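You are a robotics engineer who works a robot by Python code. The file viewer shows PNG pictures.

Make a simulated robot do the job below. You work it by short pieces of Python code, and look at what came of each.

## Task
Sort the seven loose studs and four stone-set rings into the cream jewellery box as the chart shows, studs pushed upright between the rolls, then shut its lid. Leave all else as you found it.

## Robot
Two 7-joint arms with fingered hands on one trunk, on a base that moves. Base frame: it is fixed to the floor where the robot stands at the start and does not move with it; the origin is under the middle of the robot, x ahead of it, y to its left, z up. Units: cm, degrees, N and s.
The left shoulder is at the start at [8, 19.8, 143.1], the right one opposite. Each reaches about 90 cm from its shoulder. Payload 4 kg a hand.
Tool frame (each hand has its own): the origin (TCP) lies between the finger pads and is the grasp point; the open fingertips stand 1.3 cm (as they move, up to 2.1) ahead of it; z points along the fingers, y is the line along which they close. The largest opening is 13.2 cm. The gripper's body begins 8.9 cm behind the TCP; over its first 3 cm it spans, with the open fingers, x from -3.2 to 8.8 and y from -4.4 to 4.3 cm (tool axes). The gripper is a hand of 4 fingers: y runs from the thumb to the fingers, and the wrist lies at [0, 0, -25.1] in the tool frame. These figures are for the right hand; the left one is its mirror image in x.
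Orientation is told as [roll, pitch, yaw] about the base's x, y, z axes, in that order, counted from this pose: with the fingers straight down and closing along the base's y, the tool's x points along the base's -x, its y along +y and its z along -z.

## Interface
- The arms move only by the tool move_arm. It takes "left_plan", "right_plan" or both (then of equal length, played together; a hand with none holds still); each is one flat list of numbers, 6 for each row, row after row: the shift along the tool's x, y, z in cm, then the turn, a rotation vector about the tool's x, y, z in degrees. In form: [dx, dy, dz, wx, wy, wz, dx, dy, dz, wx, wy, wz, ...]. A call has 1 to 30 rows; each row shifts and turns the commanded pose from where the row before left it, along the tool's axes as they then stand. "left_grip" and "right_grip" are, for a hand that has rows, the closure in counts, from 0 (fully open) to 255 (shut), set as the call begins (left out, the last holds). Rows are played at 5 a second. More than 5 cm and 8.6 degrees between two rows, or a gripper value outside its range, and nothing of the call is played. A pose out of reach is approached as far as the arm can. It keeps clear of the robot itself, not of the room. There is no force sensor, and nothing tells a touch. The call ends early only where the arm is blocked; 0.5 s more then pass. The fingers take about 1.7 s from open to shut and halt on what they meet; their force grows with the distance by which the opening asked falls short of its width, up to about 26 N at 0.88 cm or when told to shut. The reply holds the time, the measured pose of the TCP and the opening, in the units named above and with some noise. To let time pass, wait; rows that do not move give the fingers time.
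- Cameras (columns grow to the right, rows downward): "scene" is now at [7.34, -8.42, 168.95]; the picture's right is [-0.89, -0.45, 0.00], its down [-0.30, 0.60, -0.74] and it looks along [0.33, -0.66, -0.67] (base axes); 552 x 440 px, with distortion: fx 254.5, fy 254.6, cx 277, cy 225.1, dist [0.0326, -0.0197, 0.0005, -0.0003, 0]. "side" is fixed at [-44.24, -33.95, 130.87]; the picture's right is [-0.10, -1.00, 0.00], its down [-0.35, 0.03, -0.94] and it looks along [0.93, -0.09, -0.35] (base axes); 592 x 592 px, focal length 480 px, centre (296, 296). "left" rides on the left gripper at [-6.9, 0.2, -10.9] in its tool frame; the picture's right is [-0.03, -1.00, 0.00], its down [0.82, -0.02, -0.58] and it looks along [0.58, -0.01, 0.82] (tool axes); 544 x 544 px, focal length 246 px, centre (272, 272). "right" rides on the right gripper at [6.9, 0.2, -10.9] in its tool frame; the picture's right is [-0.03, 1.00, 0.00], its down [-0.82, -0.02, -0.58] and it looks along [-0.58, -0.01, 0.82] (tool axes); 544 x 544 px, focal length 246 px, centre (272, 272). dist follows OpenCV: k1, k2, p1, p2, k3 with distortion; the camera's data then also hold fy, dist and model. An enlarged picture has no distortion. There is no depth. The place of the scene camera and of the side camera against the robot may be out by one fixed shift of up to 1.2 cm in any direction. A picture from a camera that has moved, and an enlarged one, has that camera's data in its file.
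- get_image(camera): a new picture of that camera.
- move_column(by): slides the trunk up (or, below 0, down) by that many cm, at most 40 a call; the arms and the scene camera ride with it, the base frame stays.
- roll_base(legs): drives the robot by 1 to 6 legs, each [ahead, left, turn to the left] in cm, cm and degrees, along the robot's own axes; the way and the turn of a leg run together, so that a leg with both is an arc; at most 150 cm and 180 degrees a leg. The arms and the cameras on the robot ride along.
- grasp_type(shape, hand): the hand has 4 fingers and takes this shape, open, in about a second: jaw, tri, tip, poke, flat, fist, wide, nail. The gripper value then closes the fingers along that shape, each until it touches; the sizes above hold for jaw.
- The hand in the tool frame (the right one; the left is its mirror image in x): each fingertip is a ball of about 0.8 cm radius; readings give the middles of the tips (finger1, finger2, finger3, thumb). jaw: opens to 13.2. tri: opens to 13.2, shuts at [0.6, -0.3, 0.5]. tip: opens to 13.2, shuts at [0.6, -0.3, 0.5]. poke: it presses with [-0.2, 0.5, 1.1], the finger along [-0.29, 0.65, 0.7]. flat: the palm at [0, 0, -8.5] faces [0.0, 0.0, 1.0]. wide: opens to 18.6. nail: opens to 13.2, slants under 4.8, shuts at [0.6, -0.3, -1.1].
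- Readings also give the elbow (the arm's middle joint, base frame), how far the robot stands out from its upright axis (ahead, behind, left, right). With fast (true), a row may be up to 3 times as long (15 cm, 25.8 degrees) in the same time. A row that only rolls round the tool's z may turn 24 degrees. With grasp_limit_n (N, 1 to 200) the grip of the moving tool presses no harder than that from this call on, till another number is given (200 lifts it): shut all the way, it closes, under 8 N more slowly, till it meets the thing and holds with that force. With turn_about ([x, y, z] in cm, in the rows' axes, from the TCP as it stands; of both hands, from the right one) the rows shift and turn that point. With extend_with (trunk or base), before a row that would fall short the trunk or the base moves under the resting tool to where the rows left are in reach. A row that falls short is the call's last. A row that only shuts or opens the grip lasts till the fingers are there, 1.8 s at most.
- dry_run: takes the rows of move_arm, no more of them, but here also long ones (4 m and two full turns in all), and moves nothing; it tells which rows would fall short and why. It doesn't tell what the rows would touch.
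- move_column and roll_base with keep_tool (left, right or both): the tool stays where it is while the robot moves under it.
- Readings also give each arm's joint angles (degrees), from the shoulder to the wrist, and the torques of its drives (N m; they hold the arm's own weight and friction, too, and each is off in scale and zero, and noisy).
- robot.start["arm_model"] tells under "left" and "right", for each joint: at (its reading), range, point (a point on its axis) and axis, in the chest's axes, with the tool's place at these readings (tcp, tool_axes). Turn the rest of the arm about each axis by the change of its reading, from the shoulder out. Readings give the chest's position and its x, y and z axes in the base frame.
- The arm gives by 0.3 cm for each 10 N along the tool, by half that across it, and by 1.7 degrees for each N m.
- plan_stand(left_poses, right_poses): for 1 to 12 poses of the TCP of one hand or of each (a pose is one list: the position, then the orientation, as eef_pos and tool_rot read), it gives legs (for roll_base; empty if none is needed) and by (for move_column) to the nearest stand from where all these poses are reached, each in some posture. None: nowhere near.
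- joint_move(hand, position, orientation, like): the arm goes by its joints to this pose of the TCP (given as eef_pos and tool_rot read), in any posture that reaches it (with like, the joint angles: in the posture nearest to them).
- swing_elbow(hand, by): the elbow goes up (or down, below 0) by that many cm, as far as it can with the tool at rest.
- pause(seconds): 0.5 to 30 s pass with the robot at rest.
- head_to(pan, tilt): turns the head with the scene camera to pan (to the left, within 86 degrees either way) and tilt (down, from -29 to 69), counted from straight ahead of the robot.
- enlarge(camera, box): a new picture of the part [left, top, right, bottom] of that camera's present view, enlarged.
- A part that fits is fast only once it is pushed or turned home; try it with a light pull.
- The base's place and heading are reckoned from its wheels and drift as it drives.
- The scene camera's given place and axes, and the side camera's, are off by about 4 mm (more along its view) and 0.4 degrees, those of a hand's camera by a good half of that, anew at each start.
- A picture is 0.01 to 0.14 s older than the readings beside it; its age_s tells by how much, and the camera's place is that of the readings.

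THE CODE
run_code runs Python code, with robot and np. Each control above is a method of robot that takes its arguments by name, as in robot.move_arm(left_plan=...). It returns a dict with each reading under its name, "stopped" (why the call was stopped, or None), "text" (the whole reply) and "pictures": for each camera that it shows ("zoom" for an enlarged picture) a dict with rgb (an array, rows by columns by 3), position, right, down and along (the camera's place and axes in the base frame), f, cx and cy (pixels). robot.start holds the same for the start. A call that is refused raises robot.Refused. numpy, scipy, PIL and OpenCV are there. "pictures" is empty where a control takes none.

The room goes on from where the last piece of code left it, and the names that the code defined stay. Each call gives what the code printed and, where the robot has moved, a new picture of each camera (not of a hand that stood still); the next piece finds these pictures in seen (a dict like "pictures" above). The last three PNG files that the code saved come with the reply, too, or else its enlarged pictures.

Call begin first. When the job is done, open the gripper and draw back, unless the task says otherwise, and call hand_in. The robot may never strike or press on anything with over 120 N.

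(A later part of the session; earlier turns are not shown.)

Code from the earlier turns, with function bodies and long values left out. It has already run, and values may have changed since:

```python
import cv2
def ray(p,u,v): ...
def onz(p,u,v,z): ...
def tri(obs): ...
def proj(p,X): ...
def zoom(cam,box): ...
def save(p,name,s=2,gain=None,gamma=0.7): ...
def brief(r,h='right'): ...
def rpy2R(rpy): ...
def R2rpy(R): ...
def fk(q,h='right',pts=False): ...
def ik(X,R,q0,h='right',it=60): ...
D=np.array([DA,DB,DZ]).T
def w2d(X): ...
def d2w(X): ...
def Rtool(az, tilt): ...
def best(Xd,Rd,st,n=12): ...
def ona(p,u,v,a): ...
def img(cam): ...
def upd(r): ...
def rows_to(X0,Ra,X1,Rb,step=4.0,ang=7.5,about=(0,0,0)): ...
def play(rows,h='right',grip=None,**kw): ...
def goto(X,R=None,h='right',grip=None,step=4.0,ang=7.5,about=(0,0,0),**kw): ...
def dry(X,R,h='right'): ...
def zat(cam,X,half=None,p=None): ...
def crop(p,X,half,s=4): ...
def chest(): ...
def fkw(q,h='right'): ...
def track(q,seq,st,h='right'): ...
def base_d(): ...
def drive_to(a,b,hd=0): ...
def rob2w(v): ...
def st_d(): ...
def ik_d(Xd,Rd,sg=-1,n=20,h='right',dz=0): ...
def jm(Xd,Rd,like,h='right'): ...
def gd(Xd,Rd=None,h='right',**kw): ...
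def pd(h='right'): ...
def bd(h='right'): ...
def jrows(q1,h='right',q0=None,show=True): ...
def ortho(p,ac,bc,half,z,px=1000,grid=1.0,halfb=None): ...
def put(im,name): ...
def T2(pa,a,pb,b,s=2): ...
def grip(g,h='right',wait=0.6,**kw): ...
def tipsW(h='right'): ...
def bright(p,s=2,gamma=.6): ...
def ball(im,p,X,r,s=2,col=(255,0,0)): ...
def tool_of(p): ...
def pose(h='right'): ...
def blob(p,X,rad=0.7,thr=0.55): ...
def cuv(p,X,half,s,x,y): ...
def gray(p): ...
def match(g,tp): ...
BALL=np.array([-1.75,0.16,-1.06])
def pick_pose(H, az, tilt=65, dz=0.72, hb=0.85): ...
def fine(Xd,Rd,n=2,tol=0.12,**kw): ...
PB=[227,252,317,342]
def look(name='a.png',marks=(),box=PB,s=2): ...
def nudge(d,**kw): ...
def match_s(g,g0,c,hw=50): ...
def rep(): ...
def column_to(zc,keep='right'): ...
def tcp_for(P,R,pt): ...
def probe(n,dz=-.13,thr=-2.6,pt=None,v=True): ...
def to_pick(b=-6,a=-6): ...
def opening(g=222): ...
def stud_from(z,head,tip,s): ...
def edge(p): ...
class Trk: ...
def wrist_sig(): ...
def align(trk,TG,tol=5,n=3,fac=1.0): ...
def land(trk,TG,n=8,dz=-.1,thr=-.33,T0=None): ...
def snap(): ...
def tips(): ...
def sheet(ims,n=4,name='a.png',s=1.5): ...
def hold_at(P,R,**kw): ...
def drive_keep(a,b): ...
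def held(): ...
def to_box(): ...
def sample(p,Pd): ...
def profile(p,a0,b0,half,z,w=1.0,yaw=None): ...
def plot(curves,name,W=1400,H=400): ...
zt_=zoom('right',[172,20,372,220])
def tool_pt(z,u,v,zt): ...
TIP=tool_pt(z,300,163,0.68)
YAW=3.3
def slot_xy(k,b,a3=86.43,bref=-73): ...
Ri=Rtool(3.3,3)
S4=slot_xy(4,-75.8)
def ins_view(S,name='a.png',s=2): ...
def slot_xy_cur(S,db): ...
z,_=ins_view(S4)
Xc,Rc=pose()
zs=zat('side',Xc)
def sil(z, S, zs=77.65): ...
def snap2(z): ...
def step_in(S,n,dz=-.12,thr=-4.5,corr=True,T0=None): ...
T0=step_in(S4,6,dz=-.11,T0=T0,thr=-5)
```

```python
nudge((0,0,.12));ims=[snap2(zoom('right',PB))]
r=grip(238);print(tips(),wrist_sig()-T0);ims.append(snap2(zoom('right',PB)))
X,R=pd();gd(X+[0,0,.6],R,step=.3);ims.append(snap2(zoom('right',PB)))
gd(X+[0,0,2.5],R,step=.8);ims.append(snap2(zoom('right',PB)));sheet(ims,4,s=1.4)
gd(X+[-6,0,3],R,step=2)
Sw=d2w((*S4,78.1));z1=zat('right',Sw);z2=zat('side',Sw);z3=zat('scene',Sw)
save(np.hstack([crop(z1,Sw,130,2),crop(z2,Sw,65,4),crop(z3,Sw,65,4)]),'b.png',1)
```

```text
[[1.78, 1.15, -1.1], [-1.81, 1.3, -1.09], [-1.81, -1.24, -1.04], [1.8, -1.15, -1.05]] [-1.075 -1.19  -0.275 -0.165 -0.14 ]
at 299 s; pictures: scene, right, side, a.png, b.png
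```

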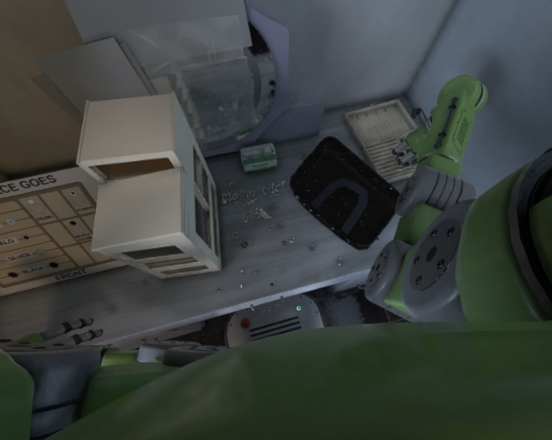

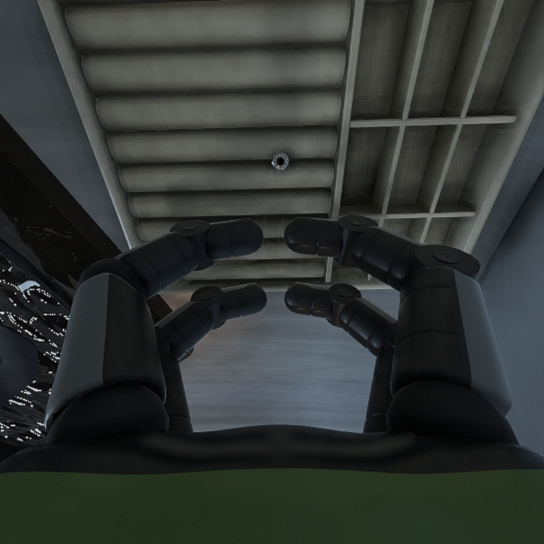

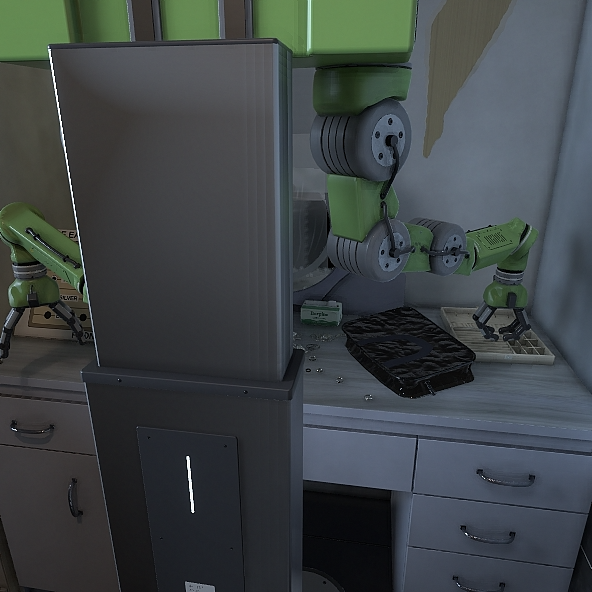

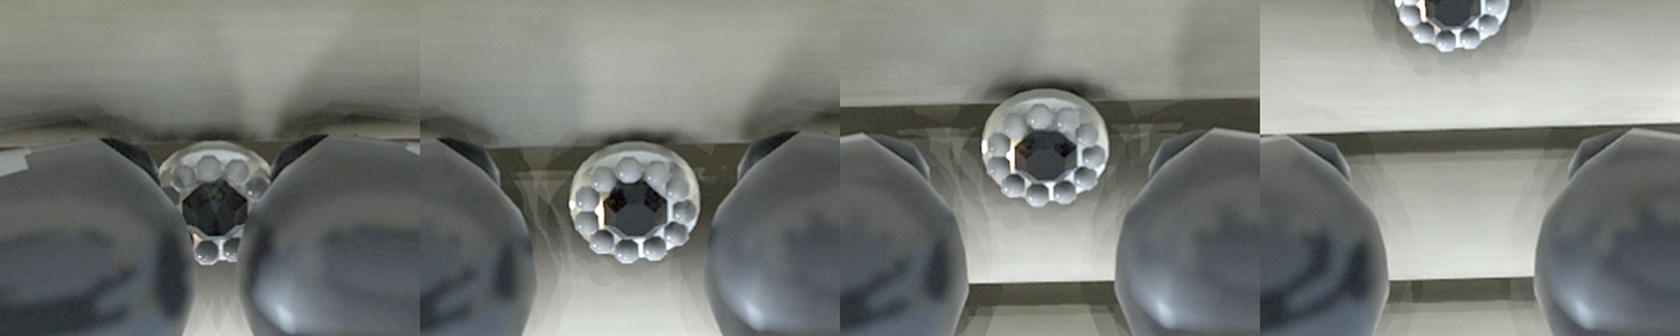

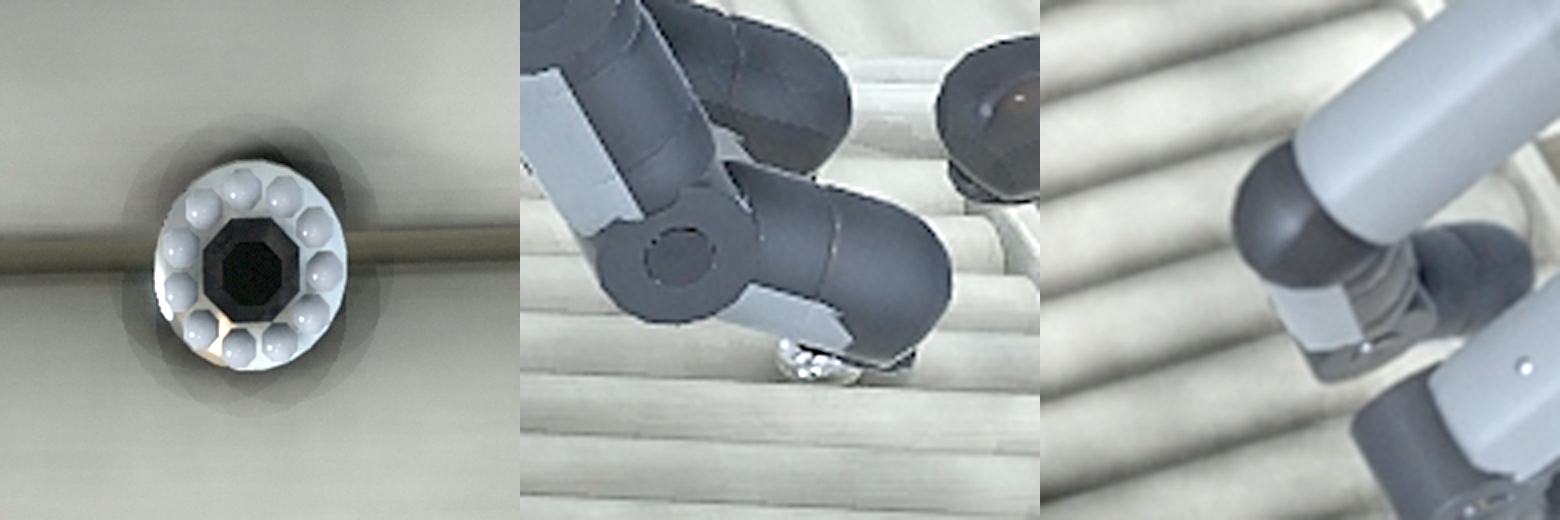

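```python
def leave_box(a=-6,b=-6):
    X,R=pd();gd([X[0],X[1],max(X[2],87)],R);gd((84,-66,90),Rtool(0,25));column_to(135);to_pick(b,a)
leave_box(4,-6)
gd((54,-24,83),Rtool(0,25));bd()
z=zat('right',d2w((54,-24.5,76.2)));save(z,'a.png',1.5)
```

```text
base [ 24.26 -14.91] 0.1 None
base [ 4.43 -6.16] 0.4 None
t 310.1 None right desk [ 54.18 -24.12  82.77] x [ 0.905 -0.006  0.425] z [ 0.425 -0.002 -0.905] w 0.87 [[1.78, 1.15, -1.1], [-1.79, 1.18, -1.01], [-1.82, -1.23, -1.02], [1.8, -1.15, -1.05]] q [-2.6, -44.0, 78.8, 52.0, 18.7, -72.6, 113.9] chest 134.65
at 310 s; pictures: scene, right, left, side, a.png
```

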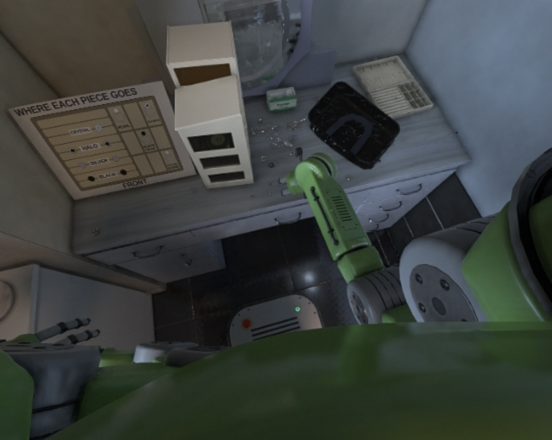

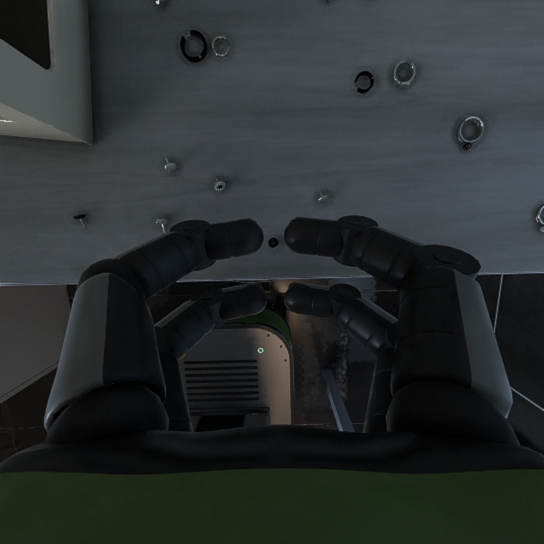

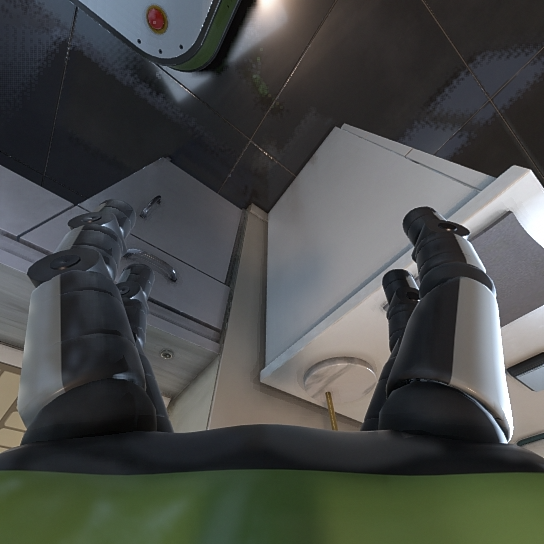

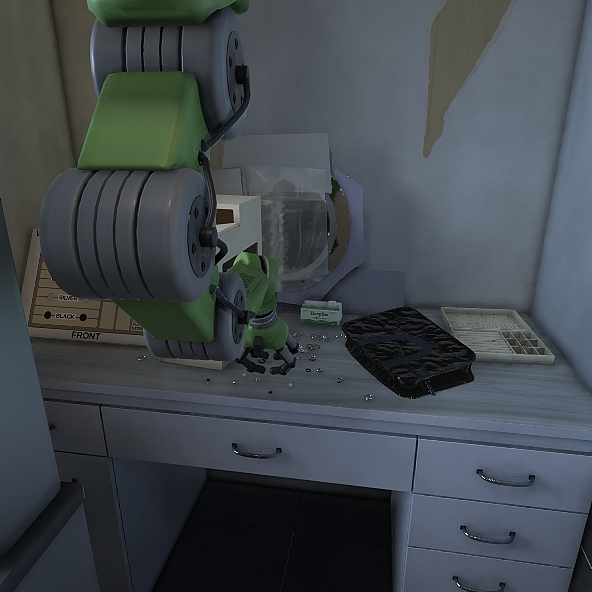

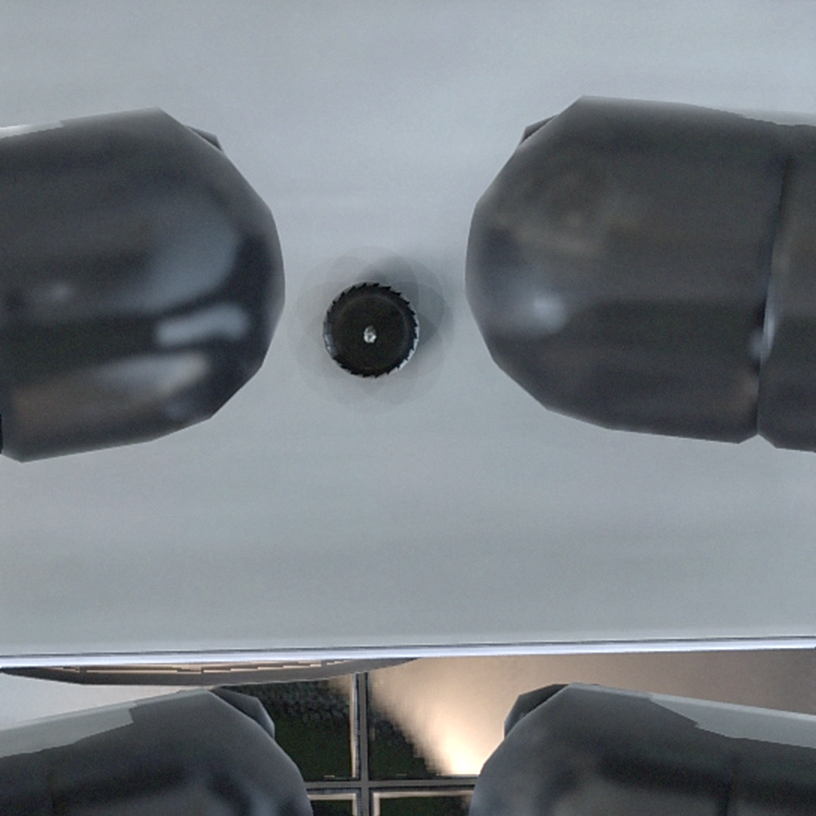

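```python
Hb=w2d(onz(z,371/1.5,331/1.5,76.15));print(Hb)
zs=zat('side',d2w(Hb));save(crop(zs,d2w(Hb),100,5),'b.png',1)
grip(255,grasp_limit_n=4,wait=0)
NF=BALL+[3.6+.45,0,.87];Rf=Rtool(0,-10)
print(dry(d2w(tcp_for((57,-34,77),Rf,NF)),D@Rf))
gd(tcp_for((57,-34,80),Rf,NF),Rf);fine(tcp_for((57,-34,76.6),Rf,NF),Rf,step=.8);bd()
nudge((0,0,-.1));probe(9,dz=-.11,pt=NF);nudge((0,0,3))
```

```text
[ 54.66232017 -24.1770229   76.15      ]
every row is in reach
right fingertips at the last pose, as now bent (base frame): [[45.7, -47.7, 78.1], [42.3, -46.8, 78.8], [42.6, -45.7, 78.7], [46.1, -46.5, 78.1]]
t 315.3 None right desk [ 54.53 -33.82  76.66] x [ 0.985 -0.001 -0.172] z [-0.172  0.006 -0.985] w 0.01 [[1.83, 0.47, -1.17], [-1.77, 0.57, -1.13], [-1.77, -0.58, -1.1], [1.77, -0.71, -1.15]] q [10.6, 6.2, 54.6, 15.7, 31.3, -104.0, 112.8] chest 134.03
[ 56.68 -34.22  76.6 ] [ 0.09  0.07 -0.09 -0.17  0.1 ] [[-1.77, 0.57, -1.13], [-1.77, -0.58, -1.1]]
[ 56.76 -34.07  76.37] [ 0.38 -0.01 -0.17  0.02  0.02] [[-1.77, 0.57, -1.13], [-1.77, -0.58, -1.1]]
[ 56.84 -34.09  76.23] [ 0.29 -0.62 -0.02 -0.1   0.08] [[-1.77, 0.57, -1.13], [-1.77, -0.58, -1.1]]
[ 56.84 -34.24  76.18] [ 0.48 -0.55 -0.27 -0.06 -0.08] [[-1.77, 0.57, -1.13], [-1.77, -0.58, -1.1]]
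[ 56.79 -34.25  75.98] [ 0.08 -0.31 -0.02 -0.09  0.05] [[-1.77, 0.57, -1.13], [-1.77, -0.58, -1.1]]
[ 56.68 -34.22  75.98] [ 0.81 -0.11 -0.11 -0.08  0.01] [[-1.77, 0.57, -1.13], [-1.77, -0.58, -1.1]]
[ 56.87 -34.24  75.85] [-0.29  0.15 -0.26 -0.09  0.01] [[-1.77, 0.57, -1.13], [-1.77, -0.58, -1.1]]
[ 56.85 -34.21  75.81] [-0.63 -1.6  -0.26  0.06  0.26] [[-1.79, 0.59, -0.99], [-1.8, -0.59, -1.03]]
[ 56.86 -34.2   75.79] [-0.52 -2.1  -0.5   0.01  0.46] [[-1.8, 0.61, -1.09], [-1.74, -0.44, -1.01]]
at 322 s; pictures: scene, right, side, b.png
```

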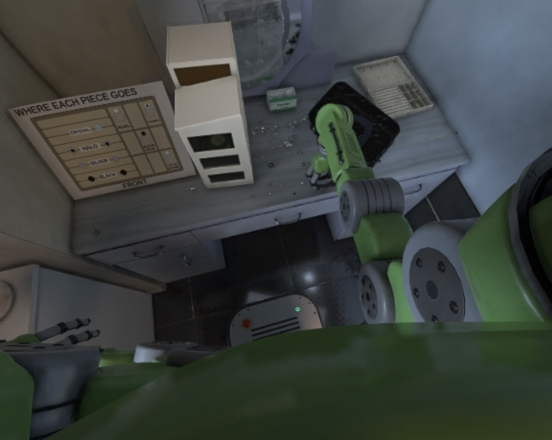

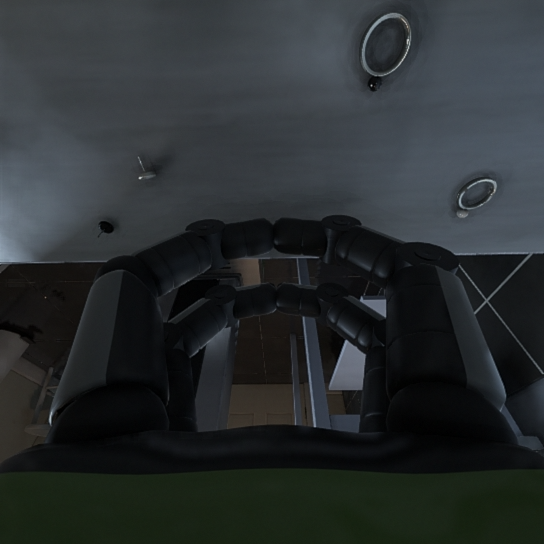

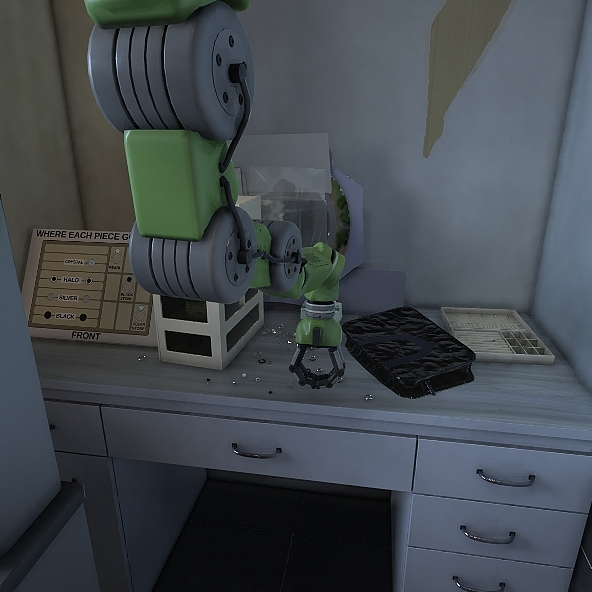

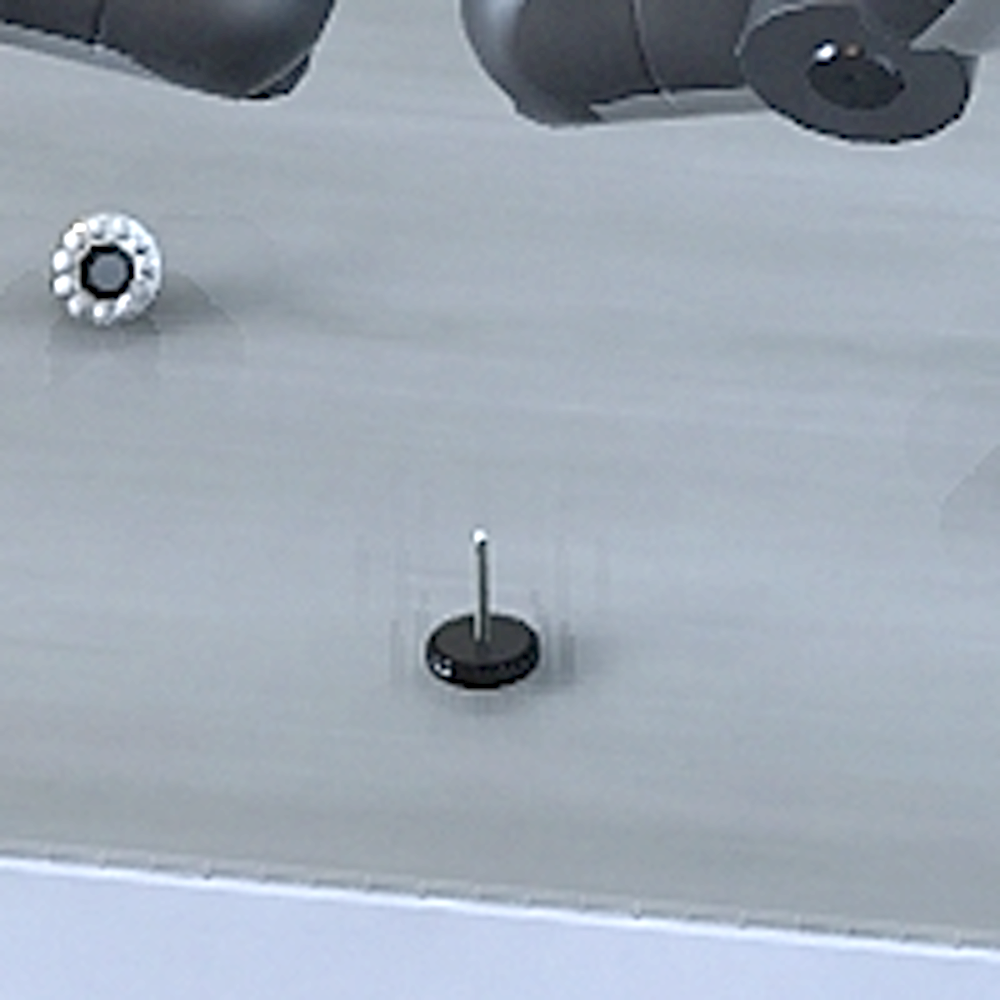

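```python
column_to(127)
NF2=NF+[0,.45,0]
gd(tcp_for((50,-24.2,80),Rf,NF2),Rf)
Ps=np.array([Hb[0]-12.5,Hb[1],76.75])
gd(tcp_for(Ps+[0,0,1.5],Rf,NF2),Rf);fine(tcp_for(Ps,Rf,NF2),Rf,n=3,tol=.09,step=1);bd()
X,R=pd();print(X+R@NF2)
rows=[np.r_[R.T@np.array(d),0,0,0] for d in [(3,0,0),(6.5,0,0),(6.5,0,0),(2.5,0,0),(0,0,0),(0,0,0)]]
print(robot.dry_run(right_plan=[float(v) for r_ in rows for v in r_])['text'])
```

```text
t 328.8 None right desk [ 40.07 -23.47  77.  ] x [ 0.986  0.006 -0.167] z [-0.167 -0.003 -0.986] w 0.01 [[1.83, 0.59, -1.15], [-1.8, 0.61, -1.09], [-1.74, -0.44, -1.01], [1.8, -0.62, -1.05]] q [-3.8, -47.1, 86.6, 53.4, 46.7, -128.5, 140.1] chest 125.89
[ 42.36862923 -24.06994208  76.80810779]
every row is in reach
right fingertips at the last pose, as now bent (base frame): [[52.2, -39.1, 77.6], [48.8, -38.2, 78.2], [49.1, -37.1, 78.1], [52.5, -37.9, 77.6]]
at 329 s; pictures: scene, right, left, side
```

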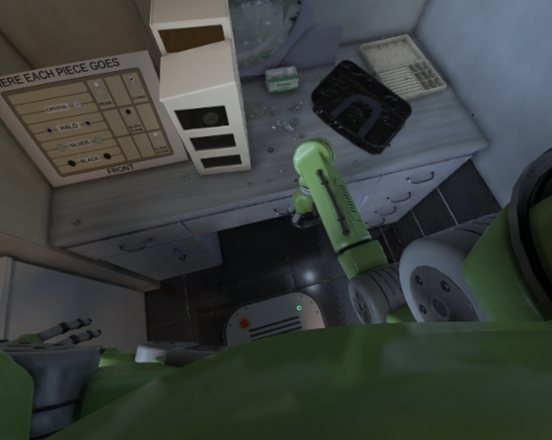

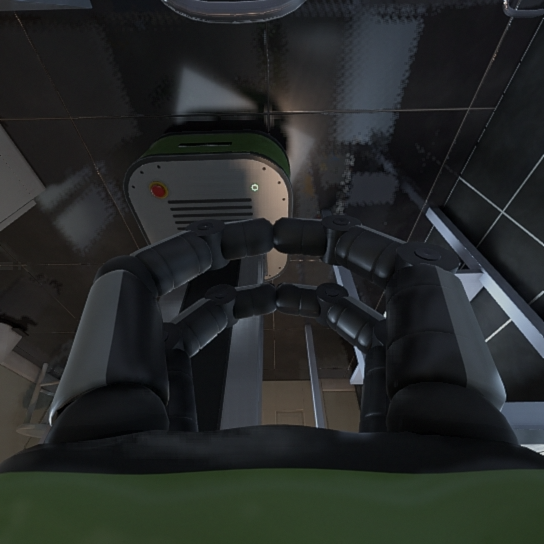

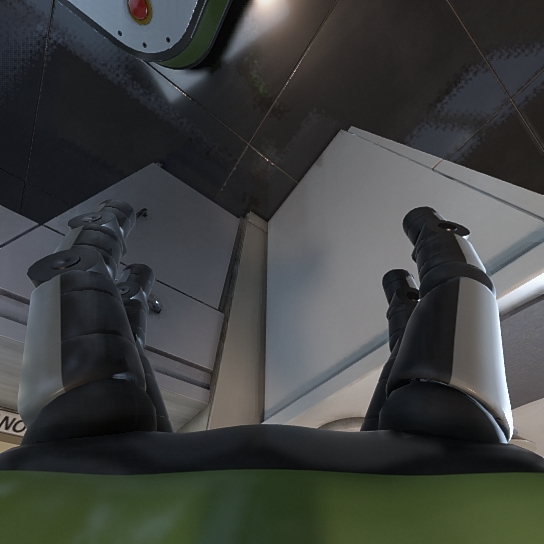

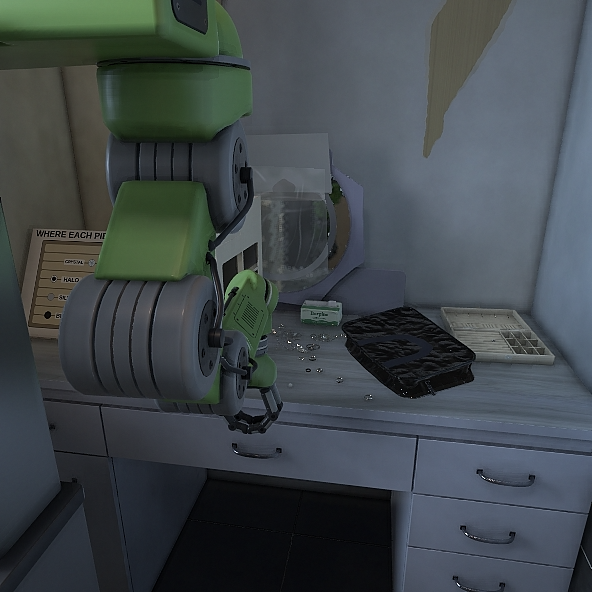

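```python
r=play(rows,fast=True);X,R=pd();print(r['stopped'],X+R@NF2)
gd(X+[0,0,4],R);gd((54.5,-24,83),Rtool(0,20));opening(222)
z=zoom('right',[122,60,422,360]);save(z,'a.png',2)
```

```text
None [ 61.0813556  -24.10772954  76.45755469]
at 334 s; pictures: scene, right, side, a.png
```

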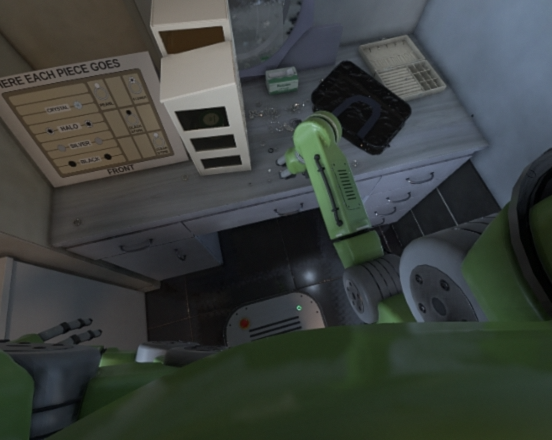

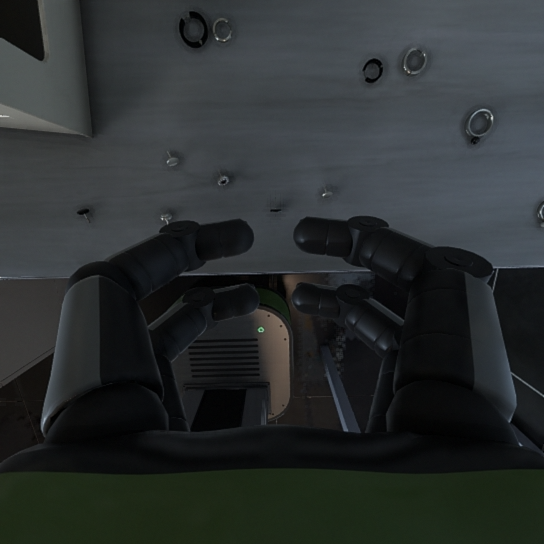

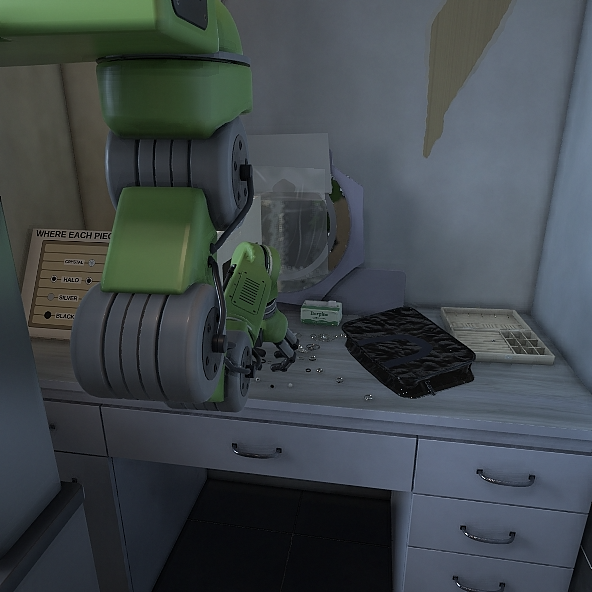

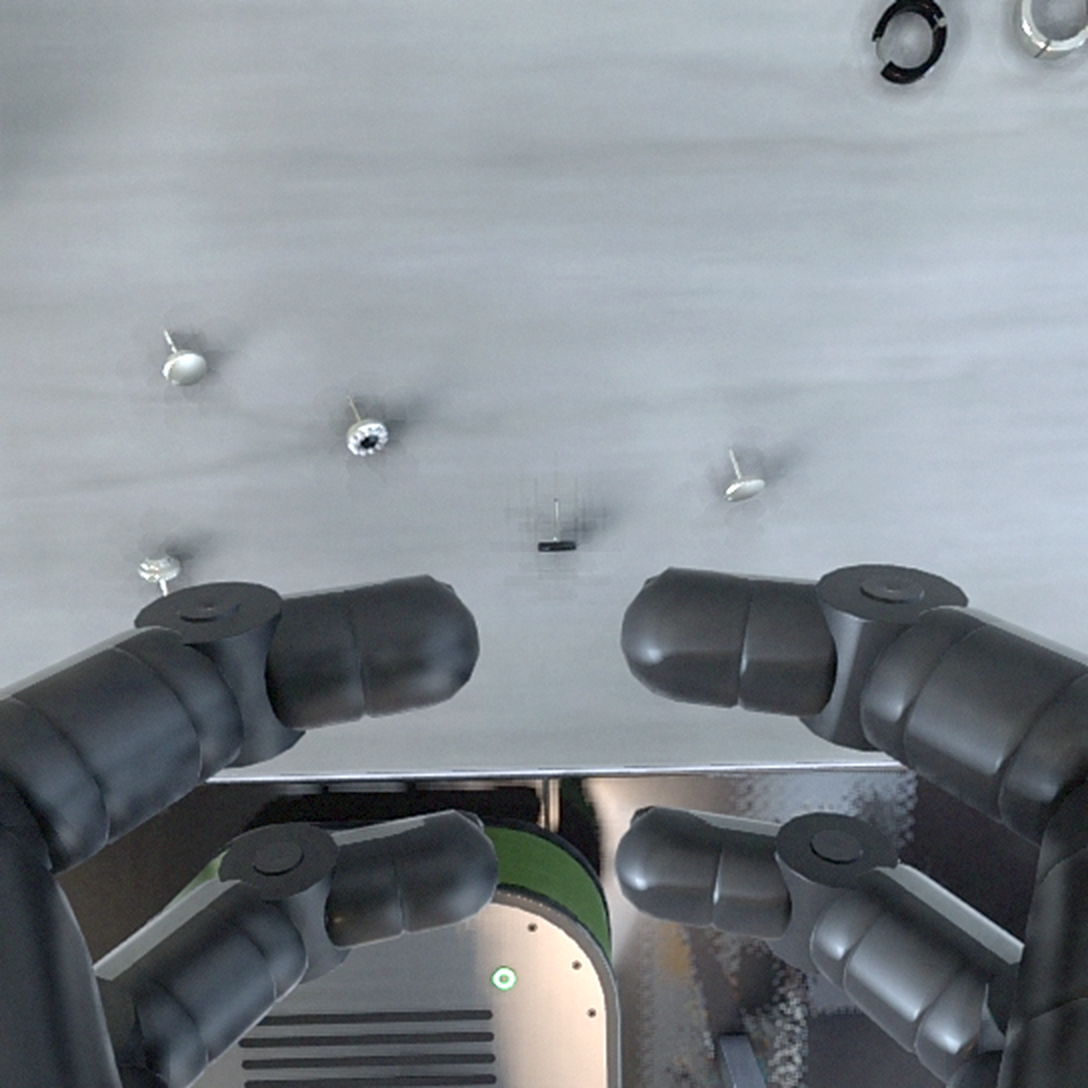

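```python
Hb=w2d(onz(z,557/2,546/2,76.6));print(Hb)
grip(255,grasp_limit_n=4,wait=0)
Rf=Rtool(0,-3)
gd(tcp_for((Hb[0]-1.6,Hb[1],79),Rf,NF2),Rf);fine(tcp_for((Hb[0]-1.3,Hb[1],76.55),Rf,NF2),Rf,n=3,step=.8)
ims=[]
for i in range(7):
    X,R=pd();P=X+R@NF2
    nudge((.22,0,np.clip(76.55-P[2],-.08,.08)));X,R=pd();print((X+R@NF2).round(2))
    zs=zat('right',d2w(Hb),30);ims.append(bright(zs,1)[100:400,120:420])
sheet(ims,4,s=1.3)
```

```text
[ 56.79211187 -24.06536287  76.6       ]
[ 55.88 -24.13  76.48]
[ 55.91 -24.19  76.72]
[ 56.21 -24.26  76.5 ]
[ 56.45 -24.33  76.58]
[ 56.74 -24.19  76.76]
[ 56.96 -24.16  76.67]
[ 57.05 -24.32  76.58]
at 342 s; pictures: scene, right, side, a.png
```

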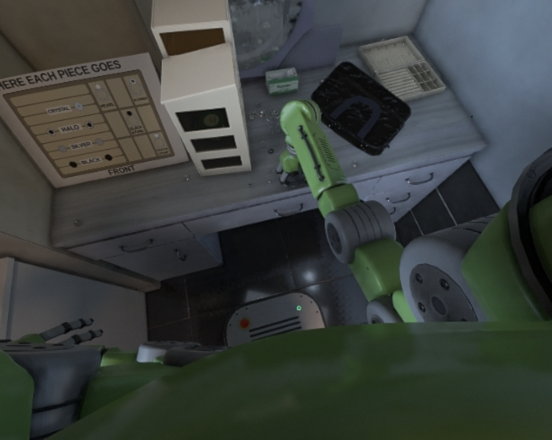

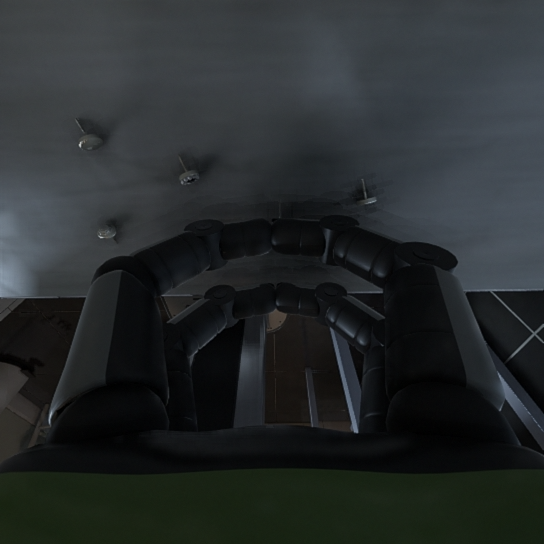

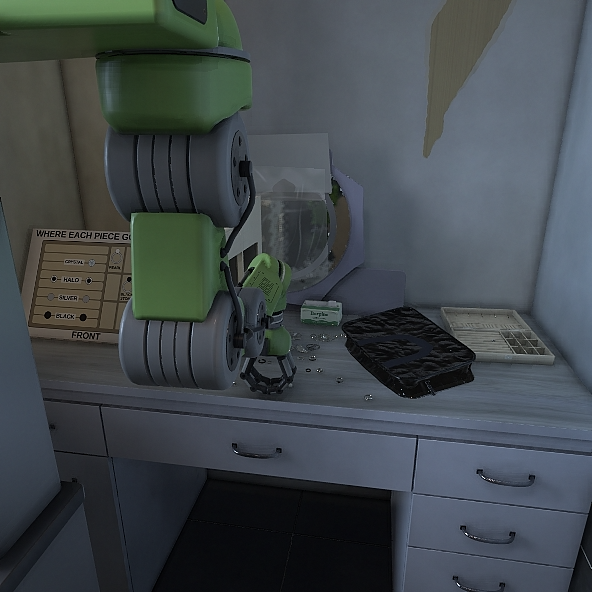

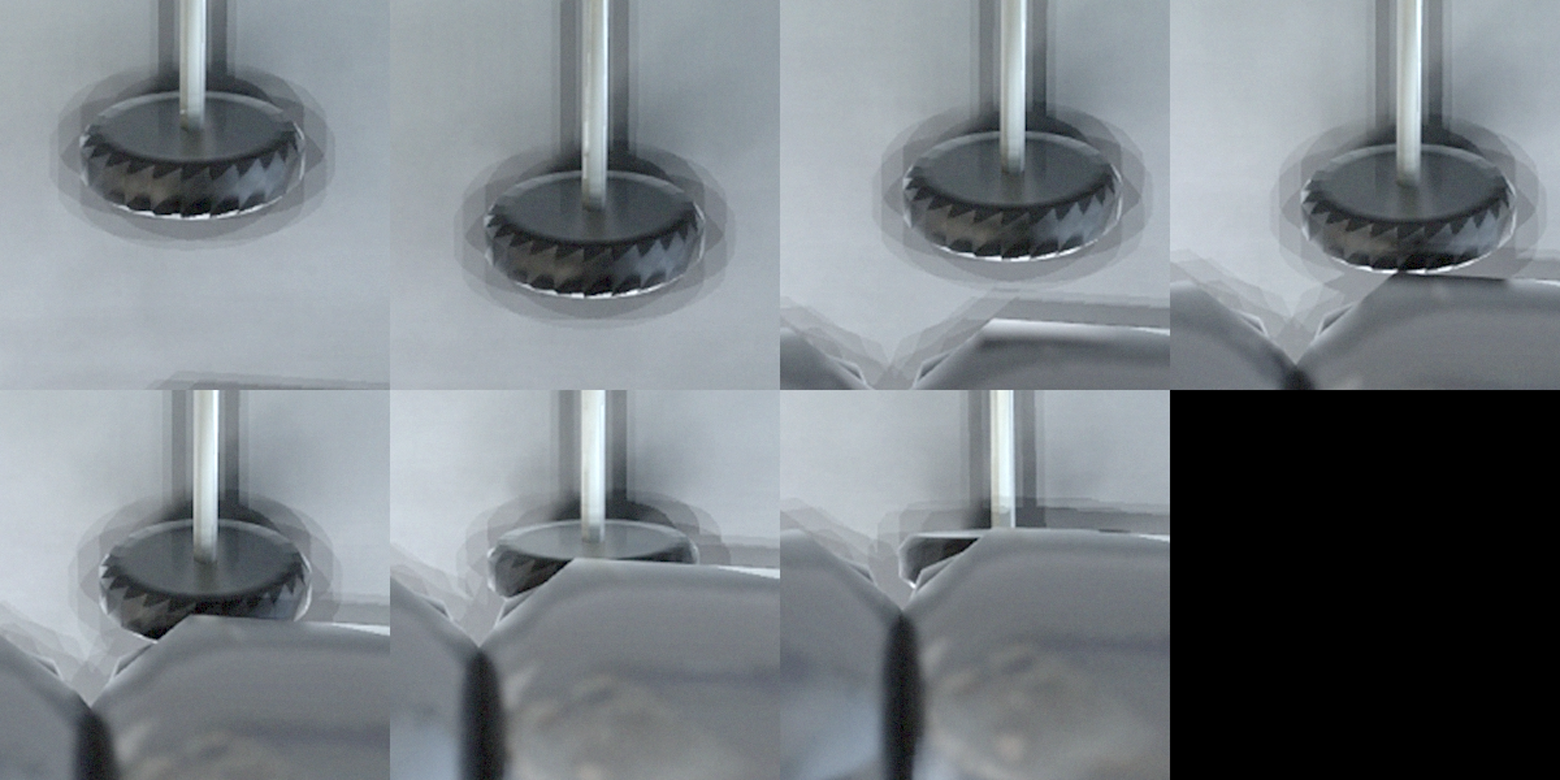

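```python
nudge((.12,0,0));nudge((-.7,0,.3));X,R=pd();gd(X+[0,0,3],R);gd((54.0,-21,84),Rtool(0,25));grip(0,wait=0)
z=zoom('right',[112,70,432,390]);put(ortho(z,57.5,-20,5,76.4,1500,halfb=11),'a.png')
```

```text
at 347 s; pictures: scene, right, side, a.png
```

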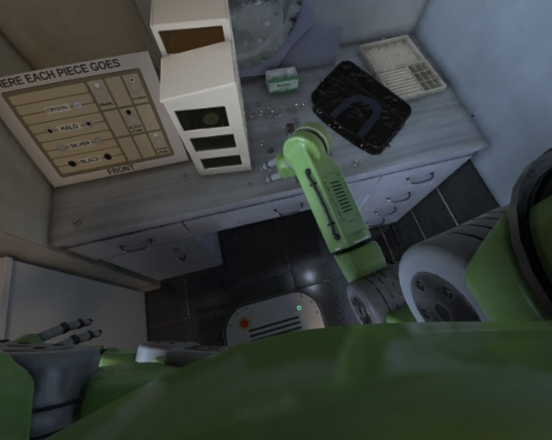

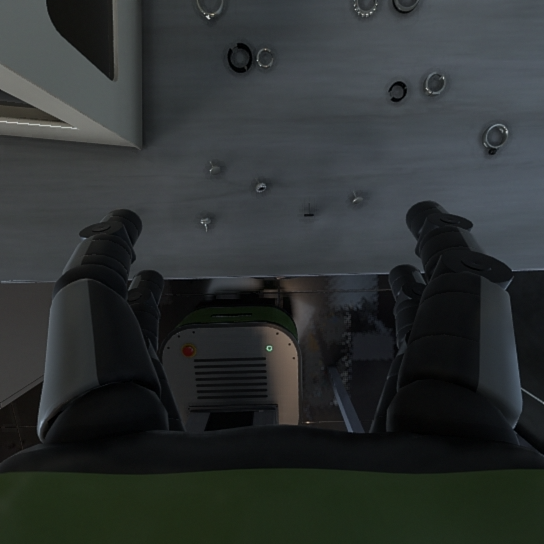

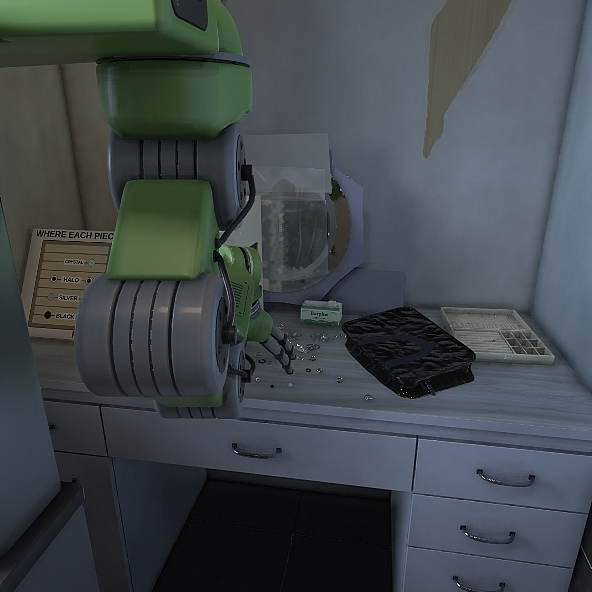

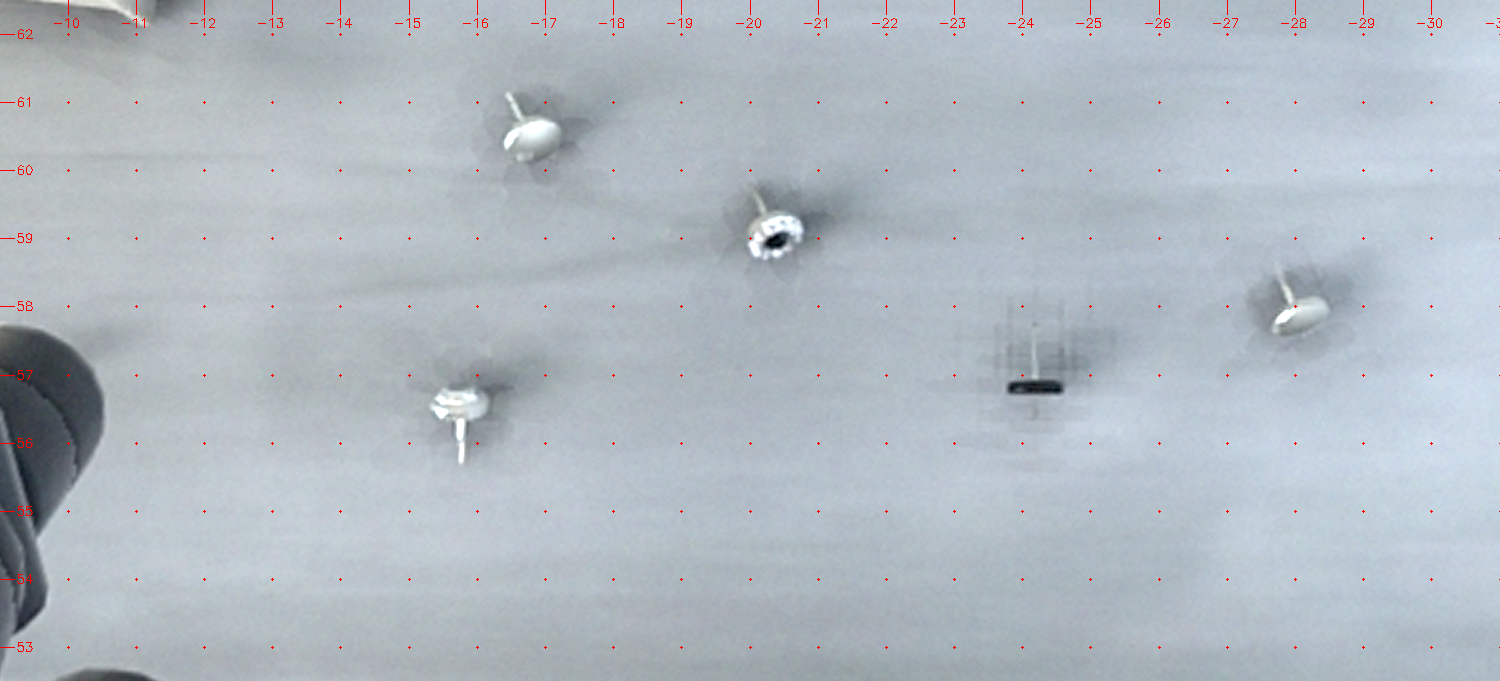

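```python
Hb=np.array([56.85,-24.18,76.45])
grip(255,grasp_limit_n=4,wait=0)
gd(tcp_for((Hb[0]-1.6,Hb[1],79),Rf,NF2),Rf);fine(tcp_for((Hb[0]-.9,Hb[1],76.5),Rf,NF2),Rf,n=3,step=.8)
ims=[]
for i in range(9):
    X,R=pd();P=X+R@NF2
    if P[0]>57.3:break
    nudge((.2,np.clip(Hb[1]-P[1],-.05,.05),np.clip(76.48-P[2],-.08,.08)));X,R=pd();print((X+R@NF2).round(2))
    zs=zat('right',d2w(Hb),45);ims.append(bright(zs,1)[100:400,120:420])
nudge((0,0,.25));nudge((0,0,.3));nudge((0,0,1));gd((54.0,-24,82),Rtool(0,25));opening(222)
zs=zat('right',d2w(Hb),45);ims.append(bright(zs,1)[100:400,120:420])
sheet(ims,4,s=1.3)
```

```text
[ 55.92 -24.15  76.64]
[ 56.42 -24.08  76.43]
[ 56.58 -24.22  76.48]
[ 56.68 -24.22  76.36]
[ 56.94 -24.03  76.53]
[ 57.16 -23.98  76.49]
[ 57.27 -24.    76.63]
[ 57.53 -24.11  76.34]
at 365 s; pictures: scene, right, side, a.png
```

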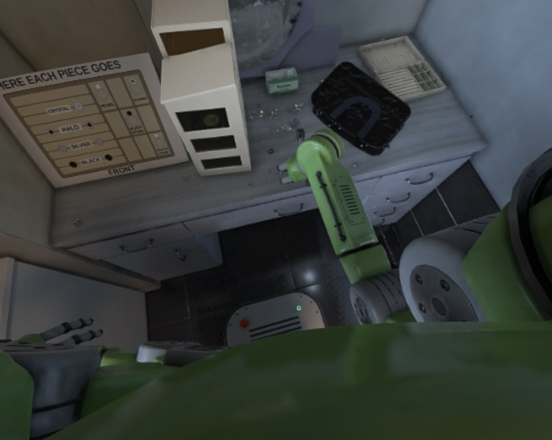

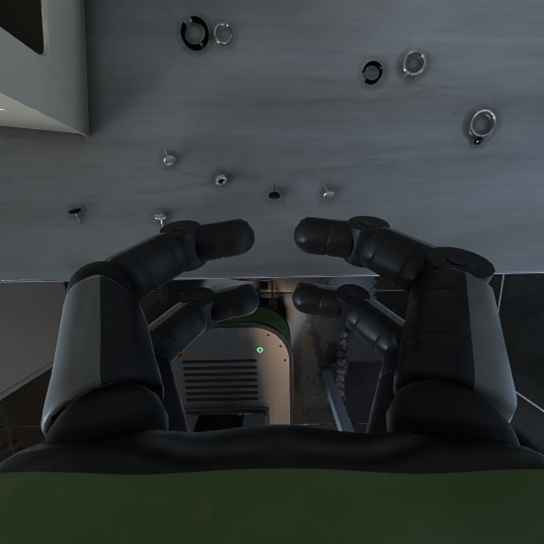

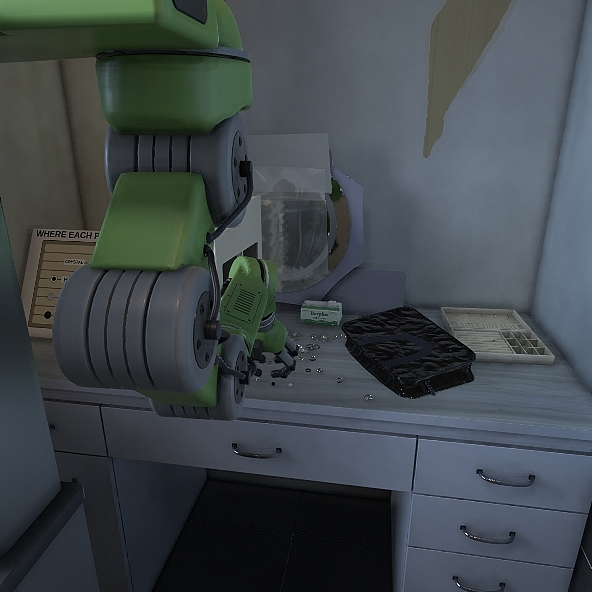

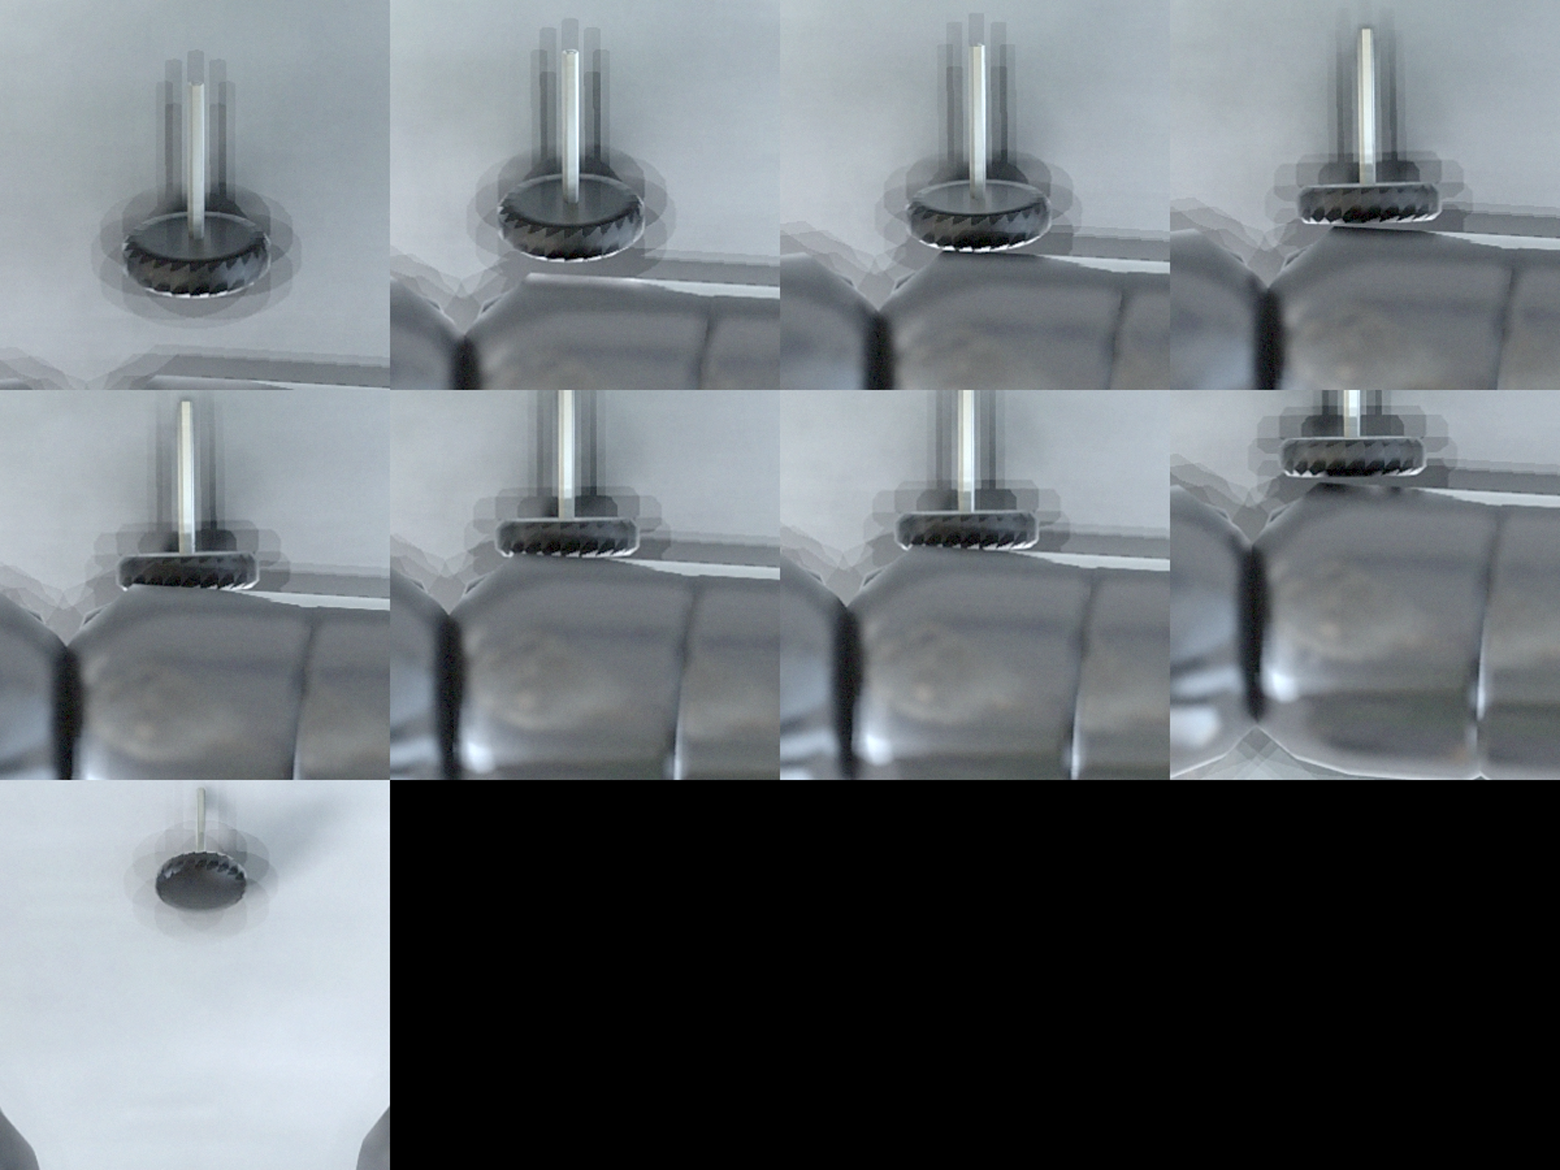

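```python
def hover(Hg,az,name='a.png'):
    R=Rtool(az,63);X,_,_=pick_pose(np.array([Hg[0],Hg[1],76.4]),az,63)
    gd(X+[0,0,4.2]-2.3*np.array([np.cos(np.radians(az)),np.sin(np.radians(az)),0]),R);bd()
    z=zoom('right',[227,225,317,315]);put(bright(z,2),name);return z
gd((56,-27,87),Rtool(0,35));drive_to(-6,-6);gd((52,-28,86),Rtool(8,50));column_to(123)
zA=hover((57.3,-28.1),17)
```

```text
base [-6.47 -5.83] 0.3 None
STOPPED stopped in row 3 (right hand): the arm was blocked (arm near the robot's body); the commanded pose is now the measured one
t 371.9 None right desk [ 56.2  -28.48  82.09] x [0.434 0.132 0.891] z [ 0.852  0.263 -0.454] w 1.64 [[1.79, 1.65, -1.13], [-1.8, 1.77, -0.94], [-1.81, -1.69, -1.13], [1.72, -1.59, -1.09]] q [16.6, -24.7, 50.3, 72.0, 56.6, -55.1, 56.7] chest 122.02
at 372 s; pictures: scene, right, left, side, a.png
```

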